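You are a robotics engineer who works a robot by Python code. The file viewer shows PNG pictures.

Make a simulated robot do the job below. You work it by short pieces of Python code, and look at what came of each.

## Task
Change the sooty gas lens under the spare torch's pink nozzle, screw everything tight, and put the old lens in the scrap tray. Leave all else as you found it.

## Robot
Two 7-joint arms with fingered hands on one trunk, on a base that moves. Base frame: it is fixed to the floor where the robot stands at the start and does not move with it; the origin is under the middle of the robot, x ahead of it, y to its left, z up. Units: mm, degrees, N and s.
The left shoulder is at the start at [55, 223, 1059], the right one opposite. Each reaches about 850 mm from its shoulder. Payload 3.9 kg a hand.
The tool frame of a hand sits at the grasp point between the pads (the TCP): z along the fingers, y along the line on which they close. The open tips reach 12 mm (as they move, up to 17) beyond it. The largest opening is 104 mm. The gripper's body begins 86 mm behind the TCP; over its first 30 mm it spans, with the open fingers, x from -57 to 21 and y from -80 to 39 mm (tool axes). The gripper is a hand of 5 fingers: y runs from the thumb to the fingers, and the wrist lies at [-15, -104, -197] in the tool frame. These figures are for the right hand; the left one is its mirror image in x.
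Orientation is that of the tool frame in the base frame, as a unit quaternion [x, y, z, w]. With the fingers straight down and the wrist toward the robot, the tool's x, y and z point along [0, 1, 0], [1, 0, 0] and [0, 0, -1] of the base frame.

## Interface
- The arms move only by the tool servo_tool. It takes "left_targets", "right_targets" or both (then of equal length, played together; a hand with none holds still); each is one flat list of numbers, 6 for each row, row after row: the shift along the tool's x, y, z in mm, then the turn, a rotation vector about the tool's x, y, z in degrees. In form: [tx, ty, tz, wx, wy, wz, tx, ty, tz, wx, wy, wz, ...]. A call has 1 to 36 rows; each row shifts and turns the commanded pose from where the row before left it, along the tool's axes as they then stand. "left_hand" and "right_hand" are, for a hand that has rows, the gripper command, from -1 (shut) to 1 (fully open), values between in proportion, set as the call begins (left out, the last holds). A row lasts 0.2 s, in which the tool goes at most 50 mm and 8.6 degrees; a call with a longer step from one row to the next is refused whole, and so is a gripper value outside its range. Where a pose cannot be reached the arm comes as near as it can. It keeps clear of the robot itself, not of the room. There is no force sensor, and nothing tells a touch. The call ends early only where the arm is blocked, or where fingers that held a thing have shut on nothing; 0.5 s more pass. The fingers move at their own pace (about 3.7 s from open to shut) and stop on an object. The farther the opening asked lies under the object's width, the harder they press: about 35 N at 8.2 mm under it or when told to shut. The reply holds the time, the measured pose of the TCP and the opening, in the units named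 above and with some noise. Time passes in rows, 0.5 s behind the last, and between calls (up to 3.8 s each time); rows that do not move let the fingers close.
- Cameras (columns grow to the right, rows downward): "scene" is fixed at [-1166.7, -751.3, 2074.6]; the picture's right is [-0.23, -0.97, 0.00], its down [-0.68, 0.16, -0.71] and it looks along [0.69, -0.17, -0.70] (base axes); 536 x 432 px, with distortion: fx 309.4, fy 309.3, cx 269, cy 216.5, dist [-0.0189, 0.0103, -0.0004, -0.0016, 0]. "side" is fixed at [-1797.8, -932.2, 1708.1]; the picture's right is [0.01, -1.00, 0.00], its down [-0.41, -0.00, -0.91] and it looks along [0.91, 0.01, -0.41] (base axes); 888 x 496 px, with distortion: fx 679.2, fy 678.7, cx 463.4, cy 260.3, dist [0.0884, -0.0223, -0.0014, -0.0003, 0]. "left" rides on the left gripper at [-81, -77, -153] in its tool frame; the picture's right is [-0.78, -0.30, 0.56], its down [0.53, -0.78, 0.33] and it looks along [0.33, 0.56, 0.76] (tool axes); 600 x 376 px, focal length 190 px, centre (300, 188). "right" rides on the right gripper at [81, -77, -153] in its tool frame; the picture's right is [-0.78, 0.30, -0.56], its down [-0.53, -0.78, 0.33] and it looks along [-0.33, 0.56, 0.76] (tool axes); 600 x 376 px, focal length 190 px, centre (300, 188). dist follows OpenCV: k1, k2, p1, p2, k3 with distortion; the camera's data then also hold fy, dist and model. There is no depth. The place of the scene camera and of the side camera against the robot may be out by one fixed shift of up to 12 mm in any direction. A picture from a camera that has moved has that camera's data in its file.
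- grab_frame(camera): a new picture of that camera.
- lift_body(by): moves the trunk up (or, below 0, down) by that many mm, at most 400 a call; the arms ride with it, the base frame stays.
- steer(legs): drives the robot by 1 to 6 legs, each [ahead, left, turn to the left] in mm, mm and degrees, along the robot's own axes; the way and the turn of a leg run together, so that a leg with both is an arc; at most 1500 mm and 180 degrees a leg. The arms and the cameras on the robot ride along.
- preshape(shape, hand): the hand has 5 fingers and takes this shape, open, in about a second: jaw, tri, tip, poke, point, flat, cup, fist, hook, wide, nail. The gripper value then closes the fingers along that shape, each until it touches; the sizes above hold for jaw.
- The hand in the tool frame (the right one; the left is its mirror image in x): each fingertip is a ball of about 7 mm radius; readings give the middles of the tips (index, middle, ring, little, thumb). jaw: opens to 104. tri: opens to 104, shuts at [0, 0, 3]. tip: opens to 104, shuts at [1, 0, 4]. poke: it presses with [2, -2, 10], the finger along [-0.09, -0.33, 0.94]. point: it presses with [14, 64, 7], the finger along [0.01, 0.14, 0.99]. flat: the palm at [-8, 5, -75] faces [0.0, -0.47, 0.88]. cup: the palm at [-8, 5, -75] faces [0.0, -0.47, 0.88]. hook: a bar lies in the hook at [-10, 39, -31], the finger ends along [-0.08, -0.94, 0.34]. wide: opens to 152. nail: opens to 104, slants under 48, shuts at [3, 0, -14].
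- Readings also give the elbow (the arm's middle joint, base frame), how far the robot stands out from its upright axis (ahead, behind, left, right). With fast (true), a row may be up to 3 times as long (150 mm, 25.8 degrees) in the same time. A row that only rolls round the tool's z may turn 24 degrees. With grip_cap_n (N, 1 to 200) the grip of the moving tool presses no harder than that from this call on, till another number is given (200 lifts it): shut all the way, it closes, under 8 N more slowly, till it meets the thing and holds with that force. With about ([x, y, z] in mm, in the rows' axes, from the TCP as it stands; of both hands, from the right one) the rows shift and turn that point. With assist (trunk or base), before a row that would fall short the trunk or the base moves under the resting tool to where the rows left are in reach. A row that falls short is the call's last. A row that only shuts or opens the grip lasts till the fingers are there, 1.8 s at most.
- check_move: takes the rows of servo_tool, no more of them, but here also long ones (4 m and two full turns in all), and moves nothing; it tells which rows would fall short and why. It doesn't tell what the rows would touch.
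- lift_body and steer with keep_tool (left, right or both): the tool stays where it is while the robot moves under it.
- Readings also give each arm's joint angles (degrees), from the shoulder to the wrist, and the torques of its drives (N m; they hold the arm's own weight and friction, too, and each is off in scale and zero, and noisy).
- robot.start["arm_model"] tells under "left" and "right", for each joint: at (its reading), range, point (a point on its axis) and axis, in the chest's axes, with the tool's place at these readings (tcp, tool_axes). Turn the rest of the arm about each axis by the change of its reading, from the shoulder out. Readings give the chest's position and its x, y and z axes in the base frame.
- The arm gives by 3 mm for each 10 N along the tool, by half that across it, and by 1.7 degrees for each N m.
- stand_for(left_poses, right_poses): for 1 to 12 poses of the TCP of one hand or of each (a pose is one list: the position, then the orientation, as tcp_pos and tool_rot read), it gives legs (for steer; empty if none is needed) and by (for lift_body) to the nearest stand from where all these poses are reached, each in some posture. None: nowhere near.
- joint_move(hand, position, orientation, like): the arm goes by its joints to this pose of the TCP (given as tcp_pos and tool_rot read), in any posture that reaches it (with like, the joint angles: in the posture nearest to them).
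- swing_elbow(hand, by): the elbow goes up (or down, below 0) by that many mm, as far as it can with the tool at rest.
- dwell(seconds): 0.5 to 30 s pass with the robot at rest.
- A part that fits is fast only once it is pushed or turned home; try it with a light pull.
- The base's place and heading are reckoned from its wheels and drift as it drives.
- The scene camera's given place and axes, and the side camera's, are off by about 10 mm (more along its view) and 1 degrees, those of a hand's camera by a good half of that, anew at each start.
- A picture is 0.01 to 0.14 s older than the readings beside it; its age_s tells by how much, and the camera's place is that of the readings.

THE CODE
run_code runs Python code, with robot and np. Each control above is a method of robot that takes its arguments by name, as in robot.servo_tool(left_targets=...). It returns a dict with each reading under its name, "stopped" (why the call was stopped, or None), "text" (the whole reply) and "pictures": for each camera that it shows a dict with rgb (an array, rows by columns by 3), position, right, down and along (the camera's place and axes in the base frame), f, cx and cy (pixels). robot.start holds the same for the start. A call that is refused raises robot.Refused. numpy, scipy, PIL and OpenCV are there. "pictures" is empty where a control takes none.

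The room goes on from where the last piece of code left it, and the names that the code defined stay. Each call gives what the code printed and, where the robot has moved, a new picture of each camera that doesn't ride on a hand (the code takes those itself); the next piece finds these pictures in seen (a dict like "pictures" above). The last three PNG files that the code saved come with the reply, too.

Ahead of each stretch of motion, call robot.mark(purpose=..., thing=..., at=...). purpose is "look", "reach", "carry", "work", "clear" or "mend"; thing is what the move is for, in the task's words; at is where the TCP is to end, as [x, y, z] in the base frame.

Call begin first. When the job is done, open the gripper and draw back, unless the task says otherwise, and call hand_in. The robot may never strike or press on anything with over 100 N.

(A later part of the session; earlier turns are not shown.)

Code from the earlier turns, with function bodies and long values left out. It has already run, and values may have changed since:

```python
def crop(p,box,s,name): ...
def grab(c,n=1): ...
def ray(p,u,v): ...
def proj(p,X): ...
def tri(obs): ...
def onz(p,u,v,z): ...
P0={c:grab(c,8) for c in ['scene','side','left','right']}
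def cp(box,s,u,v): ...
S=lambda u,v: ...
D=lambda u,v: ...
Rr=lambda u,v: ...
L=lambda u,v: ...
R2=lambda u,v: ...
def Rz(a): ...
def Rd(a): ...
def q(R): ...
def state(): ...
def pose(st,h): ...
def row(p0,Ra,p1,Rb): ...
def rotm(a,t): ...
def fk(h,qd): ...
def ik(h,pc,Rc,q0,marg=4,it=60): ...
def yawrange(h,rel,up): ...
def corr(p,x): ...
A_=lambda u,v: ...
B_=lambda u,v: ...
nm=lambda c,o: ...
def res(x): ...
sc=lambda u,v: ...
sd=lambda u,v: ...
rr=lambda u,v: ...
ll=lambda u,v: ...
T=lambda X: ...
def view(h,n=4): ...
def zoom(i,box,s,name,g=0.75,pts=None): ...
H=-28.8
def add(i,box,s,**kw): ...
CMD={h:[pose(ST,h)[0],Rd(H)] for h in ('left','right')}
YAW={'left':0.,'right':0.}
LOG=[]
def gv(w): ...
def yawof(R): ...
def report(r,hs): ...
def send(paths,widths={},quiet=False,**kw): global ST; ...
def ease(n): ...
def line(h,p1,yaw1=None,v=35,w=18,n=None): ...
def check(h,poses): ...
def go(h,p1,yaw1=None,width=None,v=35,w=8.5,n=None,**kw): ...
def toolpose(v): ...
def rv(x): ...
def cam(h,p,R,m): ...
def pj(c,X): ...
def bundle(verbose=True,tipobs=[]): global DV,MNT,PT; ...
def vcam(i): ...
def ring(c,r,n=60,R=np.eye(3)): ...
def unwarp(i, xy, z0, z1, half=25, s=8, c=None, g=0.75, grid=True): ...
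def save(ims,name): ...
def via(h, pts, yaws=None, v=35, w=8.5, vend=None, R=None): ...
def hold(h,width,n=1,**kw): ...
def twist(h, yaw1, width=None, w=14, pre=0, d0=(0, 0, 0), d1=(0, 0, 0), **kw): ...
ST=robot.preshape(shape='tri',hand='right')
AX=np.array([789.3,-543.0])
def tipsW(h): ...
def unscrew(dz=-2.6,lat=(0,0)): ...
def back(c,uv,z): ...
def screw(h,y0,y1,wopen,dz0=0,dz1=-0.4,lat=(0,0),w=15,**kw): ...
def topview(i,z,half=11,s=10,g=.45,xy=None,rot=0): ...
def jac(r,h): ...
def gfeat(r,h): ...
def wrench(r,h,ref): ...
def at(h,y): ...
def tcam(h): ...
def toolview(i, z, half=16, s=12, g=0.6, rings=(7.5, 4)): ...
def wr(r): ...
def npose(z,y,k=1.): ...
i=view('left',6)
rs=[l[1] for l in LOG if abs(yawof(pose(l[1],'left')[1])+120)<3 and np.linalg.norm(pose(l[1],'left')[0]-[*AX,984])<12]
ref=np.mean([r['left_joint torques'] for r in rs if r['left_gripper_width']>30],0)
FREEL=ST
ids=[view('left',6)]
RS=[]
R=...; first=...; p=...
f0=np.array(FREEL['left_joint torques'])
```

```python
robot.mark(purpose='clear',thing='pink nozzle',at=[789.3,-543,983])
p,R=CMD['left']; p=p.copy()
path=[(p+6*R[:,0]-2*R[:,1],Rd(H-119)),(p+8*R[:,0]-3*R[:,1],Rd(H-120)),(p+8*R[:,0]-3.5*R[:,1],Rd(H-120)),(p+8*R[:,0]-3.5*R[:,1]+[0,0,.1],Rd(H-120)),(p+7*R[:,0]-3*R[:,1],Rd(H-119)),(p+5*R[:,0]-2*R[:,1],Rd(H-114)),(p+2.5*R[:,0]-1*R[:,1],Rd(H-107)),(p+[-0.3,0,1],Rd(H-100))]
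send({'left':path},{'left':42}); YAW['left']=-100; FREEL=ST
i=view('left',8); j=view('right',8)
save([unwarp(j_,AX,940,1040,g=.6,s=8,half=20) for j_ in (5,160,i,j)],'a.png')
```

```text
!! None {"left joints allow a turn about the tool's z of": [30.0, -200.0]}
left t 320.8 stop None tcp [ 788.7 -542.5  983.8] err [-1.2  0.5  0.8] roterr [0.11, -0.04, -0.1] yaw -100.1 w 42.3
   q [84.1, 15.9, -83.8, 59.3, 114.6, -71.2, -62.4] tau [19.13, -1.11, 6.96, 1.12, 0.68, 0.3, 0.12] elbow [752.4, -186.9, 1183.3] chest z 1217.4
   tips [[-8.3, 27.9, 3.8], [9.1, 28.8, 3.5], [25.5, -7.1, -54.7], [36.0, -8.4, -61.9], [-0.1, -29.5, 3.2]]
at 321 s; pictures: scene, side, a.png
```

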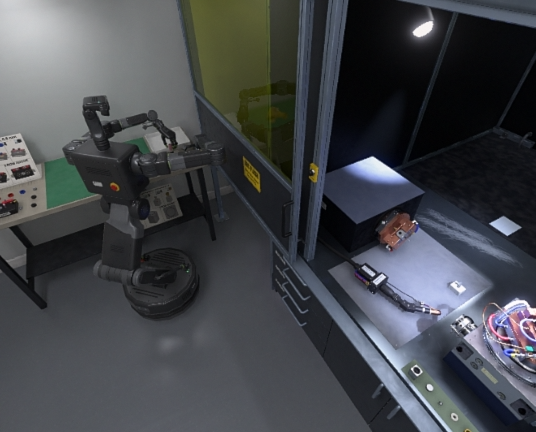

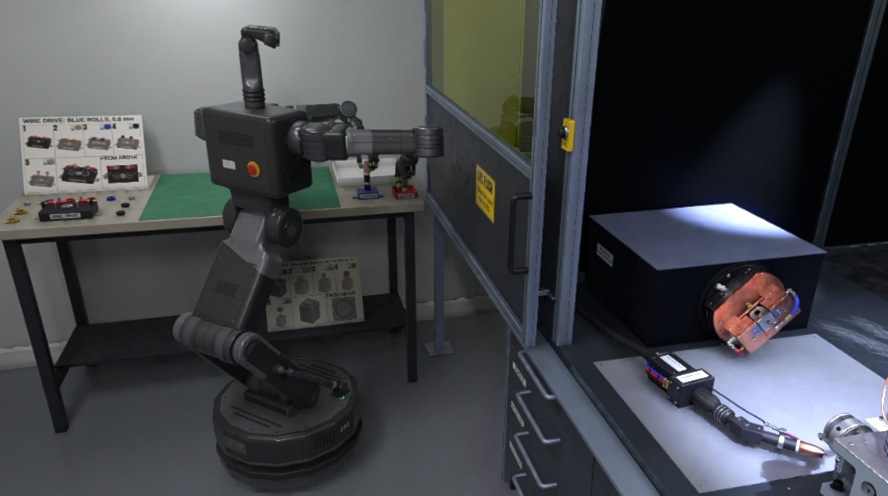

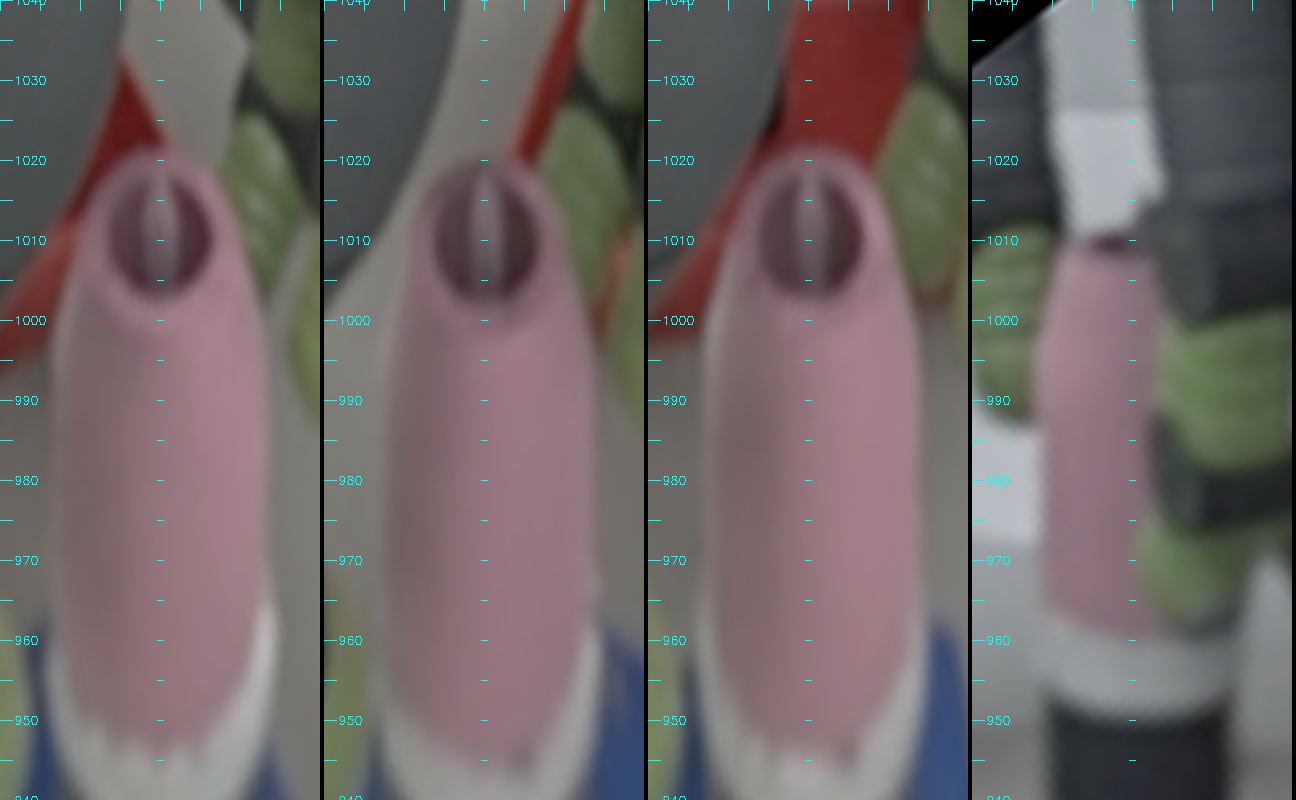

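```python
robot.mark(purpose='work',thing='pink nozzle',at=[789.3,-543,985])
twist('left',-119,width=0,w=6,pre=1,d1=(0,0,2),grip_cap_n=25)
p,R=pose(ST,'left'); print('axis in tool',R.T@(np.r_[AX,p[2]]-p)); x,s_=wrench(ST,'left',ref); print(x[:3],x[5])
i=view('left',8)
save([zoom(i_,(270,195,345,265),7,None) for i_ in (7,159,i)],'a.png')
```

```text
!! None {"left joints allow a turn about the tool's z of": [20.0, -220.0]}
left t 323.4 stop None tcp [ 789.9 -543.7  983.6] err [-0.  -0.7 -1.4] roterr [0.01, 0.26, 0.57] yaw -118.4 w 15.2
   q [84.2, 7.4, -81.3, 43.2, 116.8, -86.2, -84.4] tau [19.68, -1.06, 5.97, 2.04, 1.27, -1.09, 0.23] elbow [732.2, -231.6, 1183.3] chest z 1217.9
   tips [[-8.6, 16.3, 3.9], [10.5, 13.7, 3.8], [25.8, -5.3, -65.1], [37.1, -5.6, -70.6], [-6.5, -15.8, 2.4]]
axis in tool [-0.9  0.1  0. ]
[-4.9  0.6 -3. ] 0.1819971523299637
at 323 s; pictures: scene, side, a.png
```

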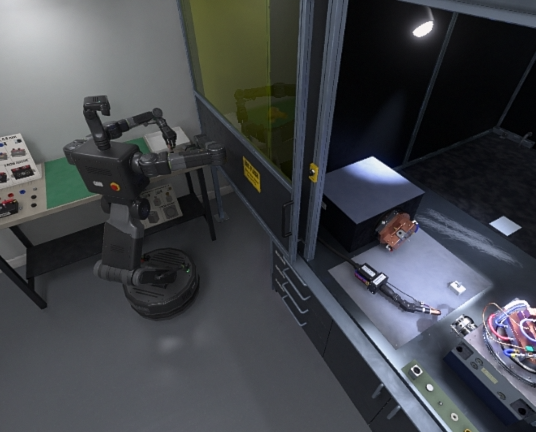

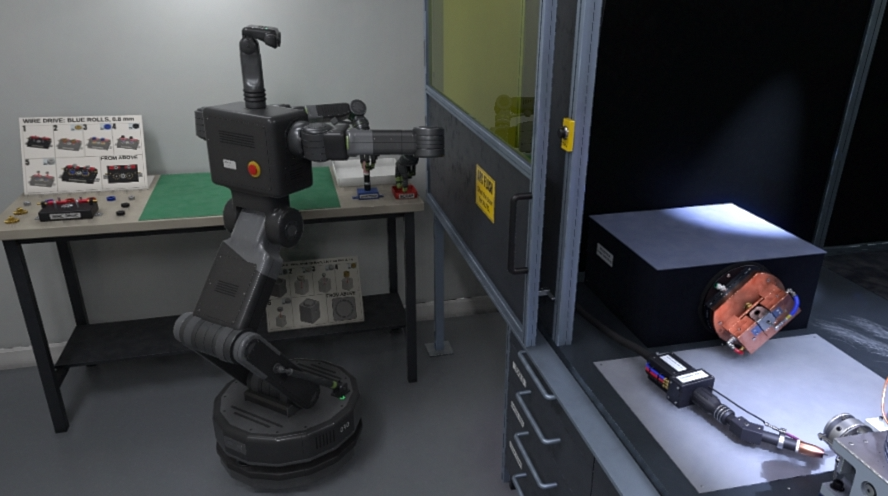

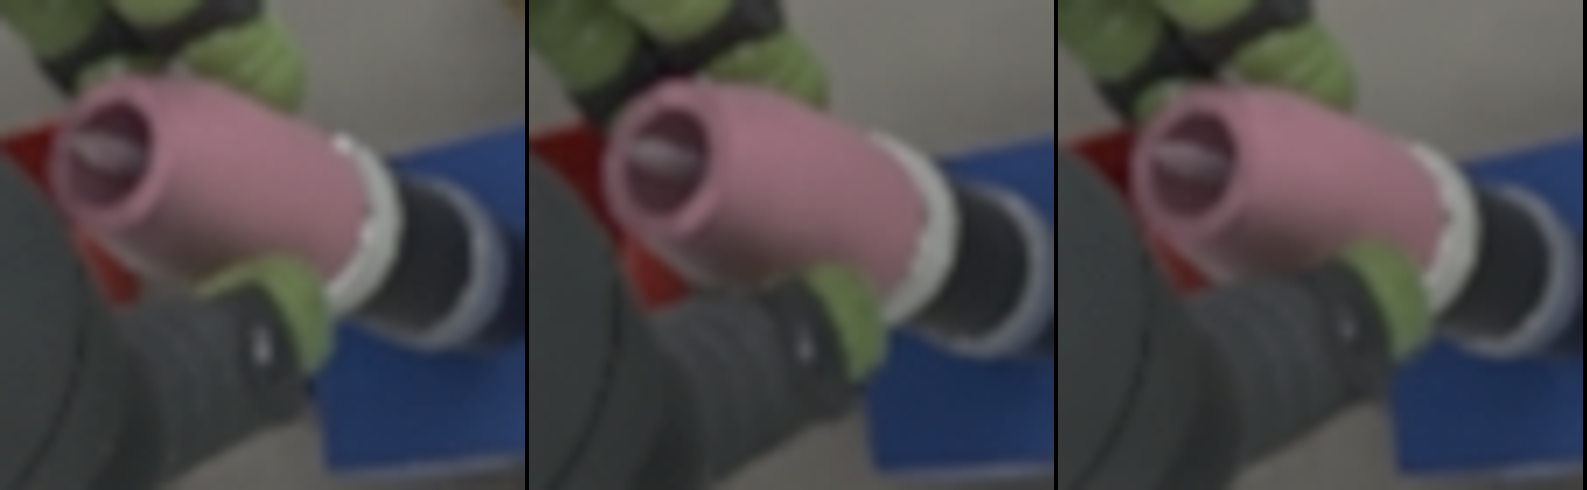

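```python
robot.mark(purpose='clear',thing='pink nozzle',at=[660,-420,1110])
hold('left',48,1,quiet=True)
p=CMD['left'][0].copy()
pl=via('left',[[p[0],p[1],1055],[765,-520,1090],[660,-420,1110]],[-110,-92,-45],v=[18,30,35])
send({'left':pl},{'left':104}); YAW['left']=-45
i=view('left',8); j=view('right',8)
zoom(i,(150,60,450,300),4,'a.png'); zoom(j,(220,0,400,180),6,'b.png')
ps=grab('side',6); save([zoom(P0['side'],(320,145,430,215),7,None),zoom(ps,(320,145,430,215),7,None)],'c.png')
```

```text
!! None {"left joints allow a turn about the tool's z of": [20.0, -220.0]}
!! None {"left joints allow a turn about the tool's z of": [200.0, -170.0]}
left t 328.6 stop None tcp [ 660.  -419.1 1111.1] err [0.  0.9 1.1] roterr [-0.11, -0.02, -0.1] yaw -45.1 w 102.3
   q [111.2, 43.0, -93.3, 128.1, 82.5, -61.5, 46.3] tau [12.51, -2.07, 7.15, -2.02, -0.39, 0.5, 0.15] elbow [747.8, -27.3, 1307.8] chest z 1218.0
   tips [[-9.3, 58.8, 2.8], [9.0, 58.9, 3.8], [24.9, -7.7, -55.0], [37.2, -9.0, -62.1], [-0.6, -59.4, 1.7]]
at 329 s; pictures: scene, side, a.png, b.png, c.png
```

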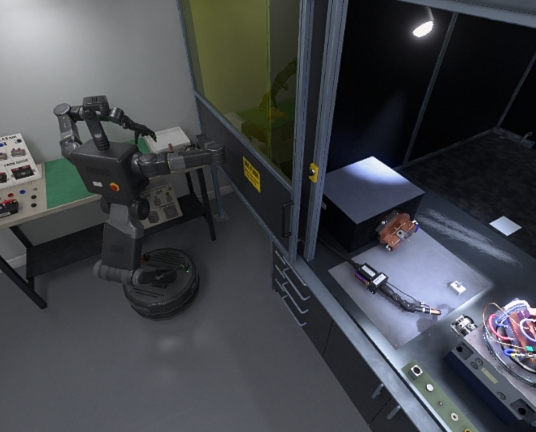

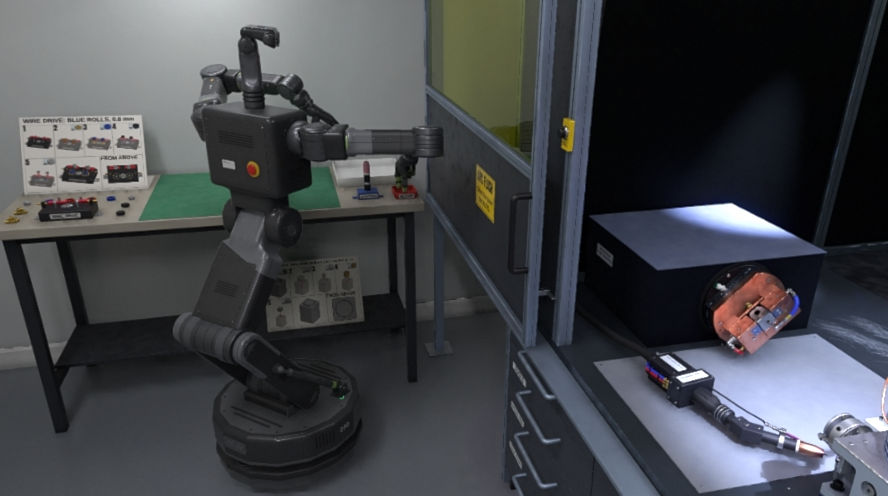

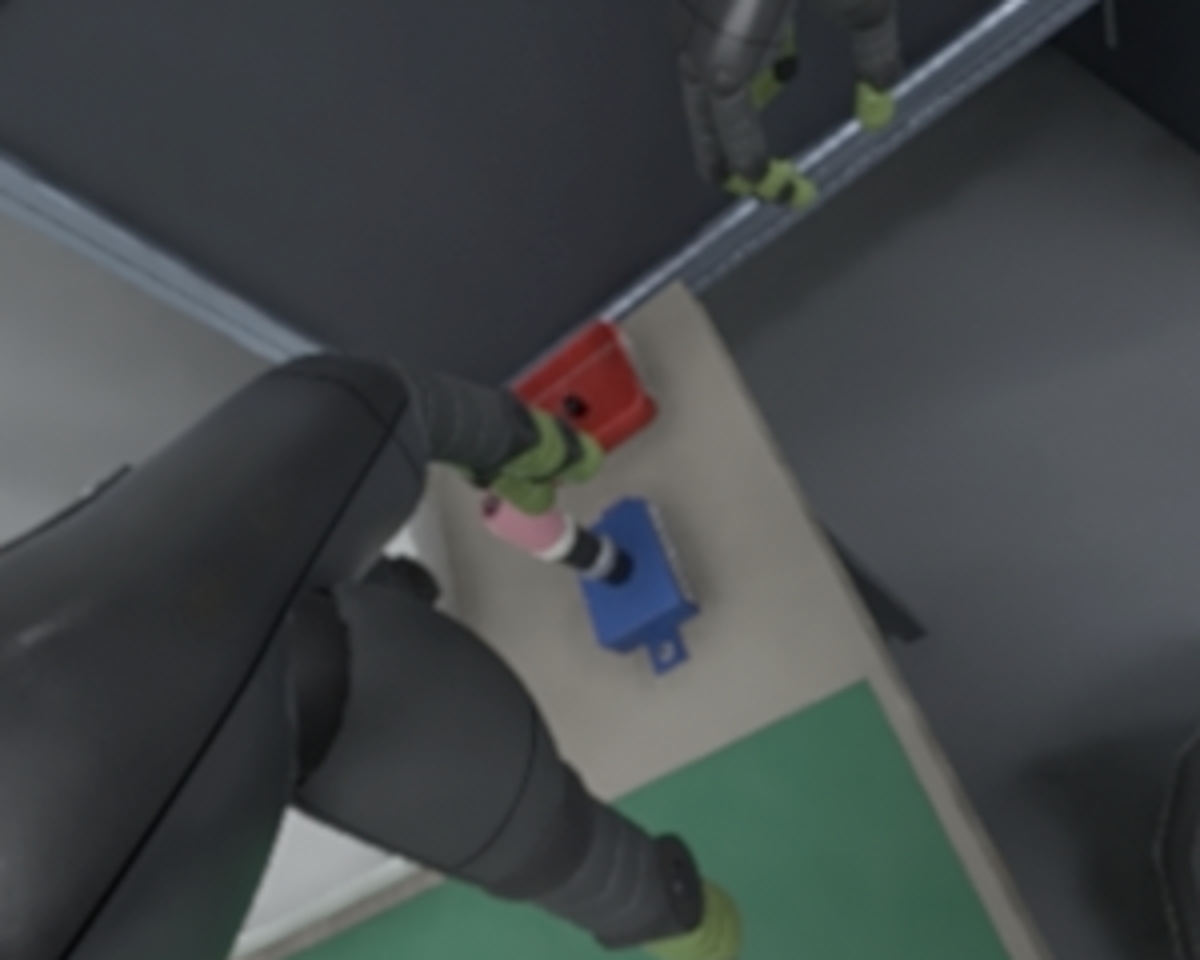

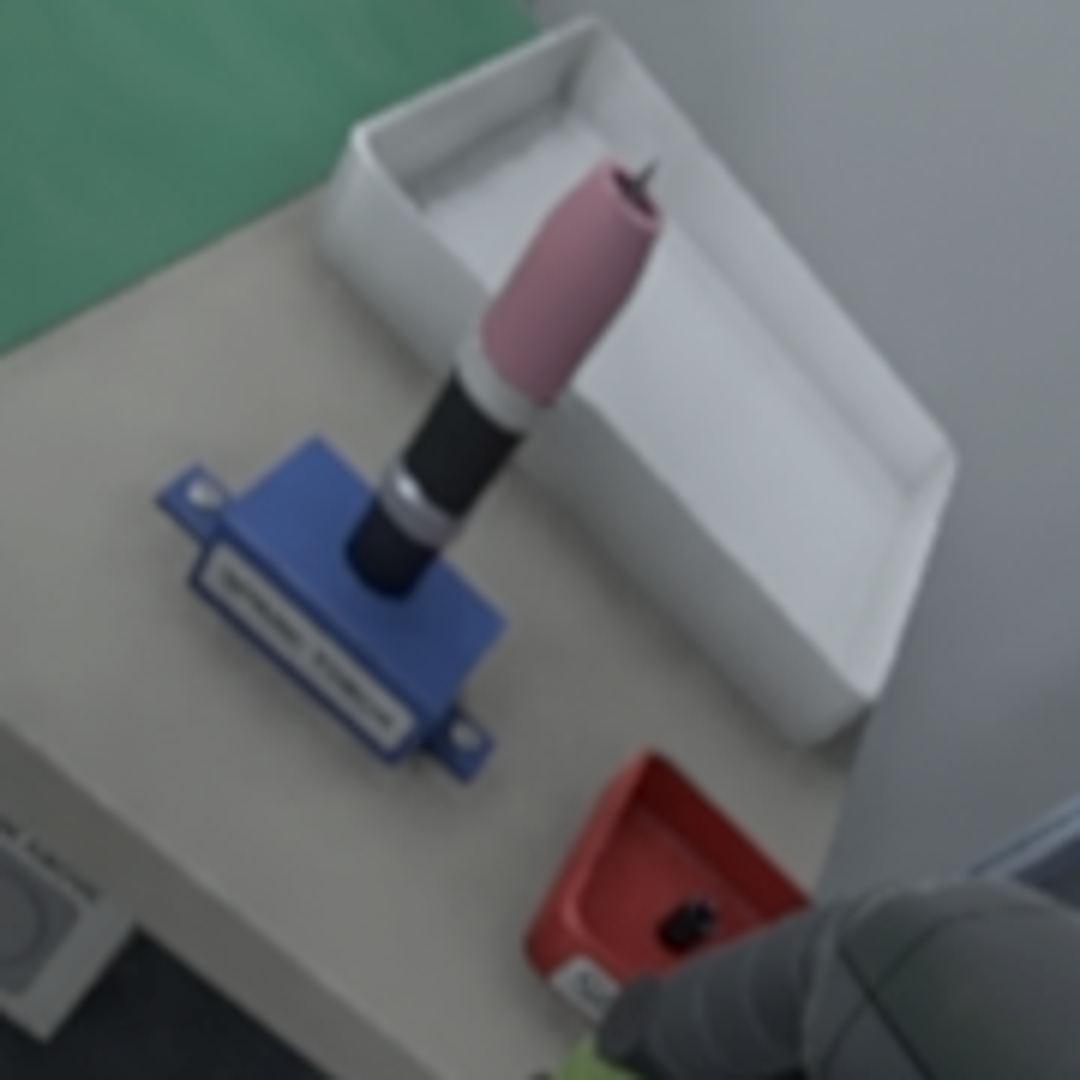

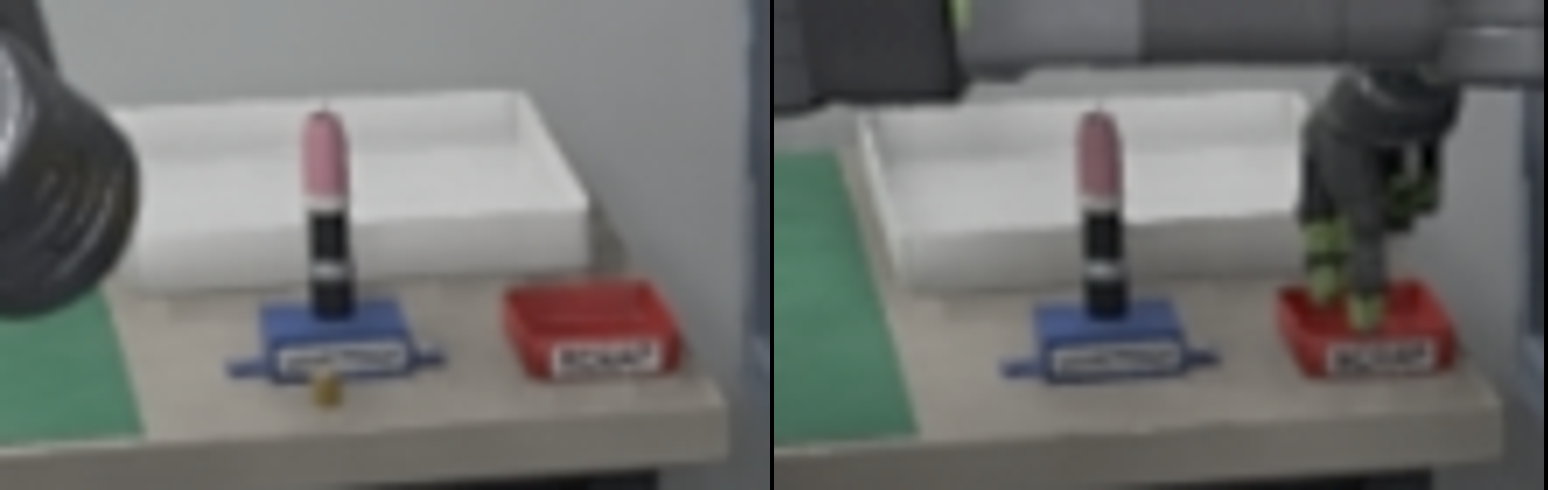

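Request:
hand_in()

```text
Handed in.
```

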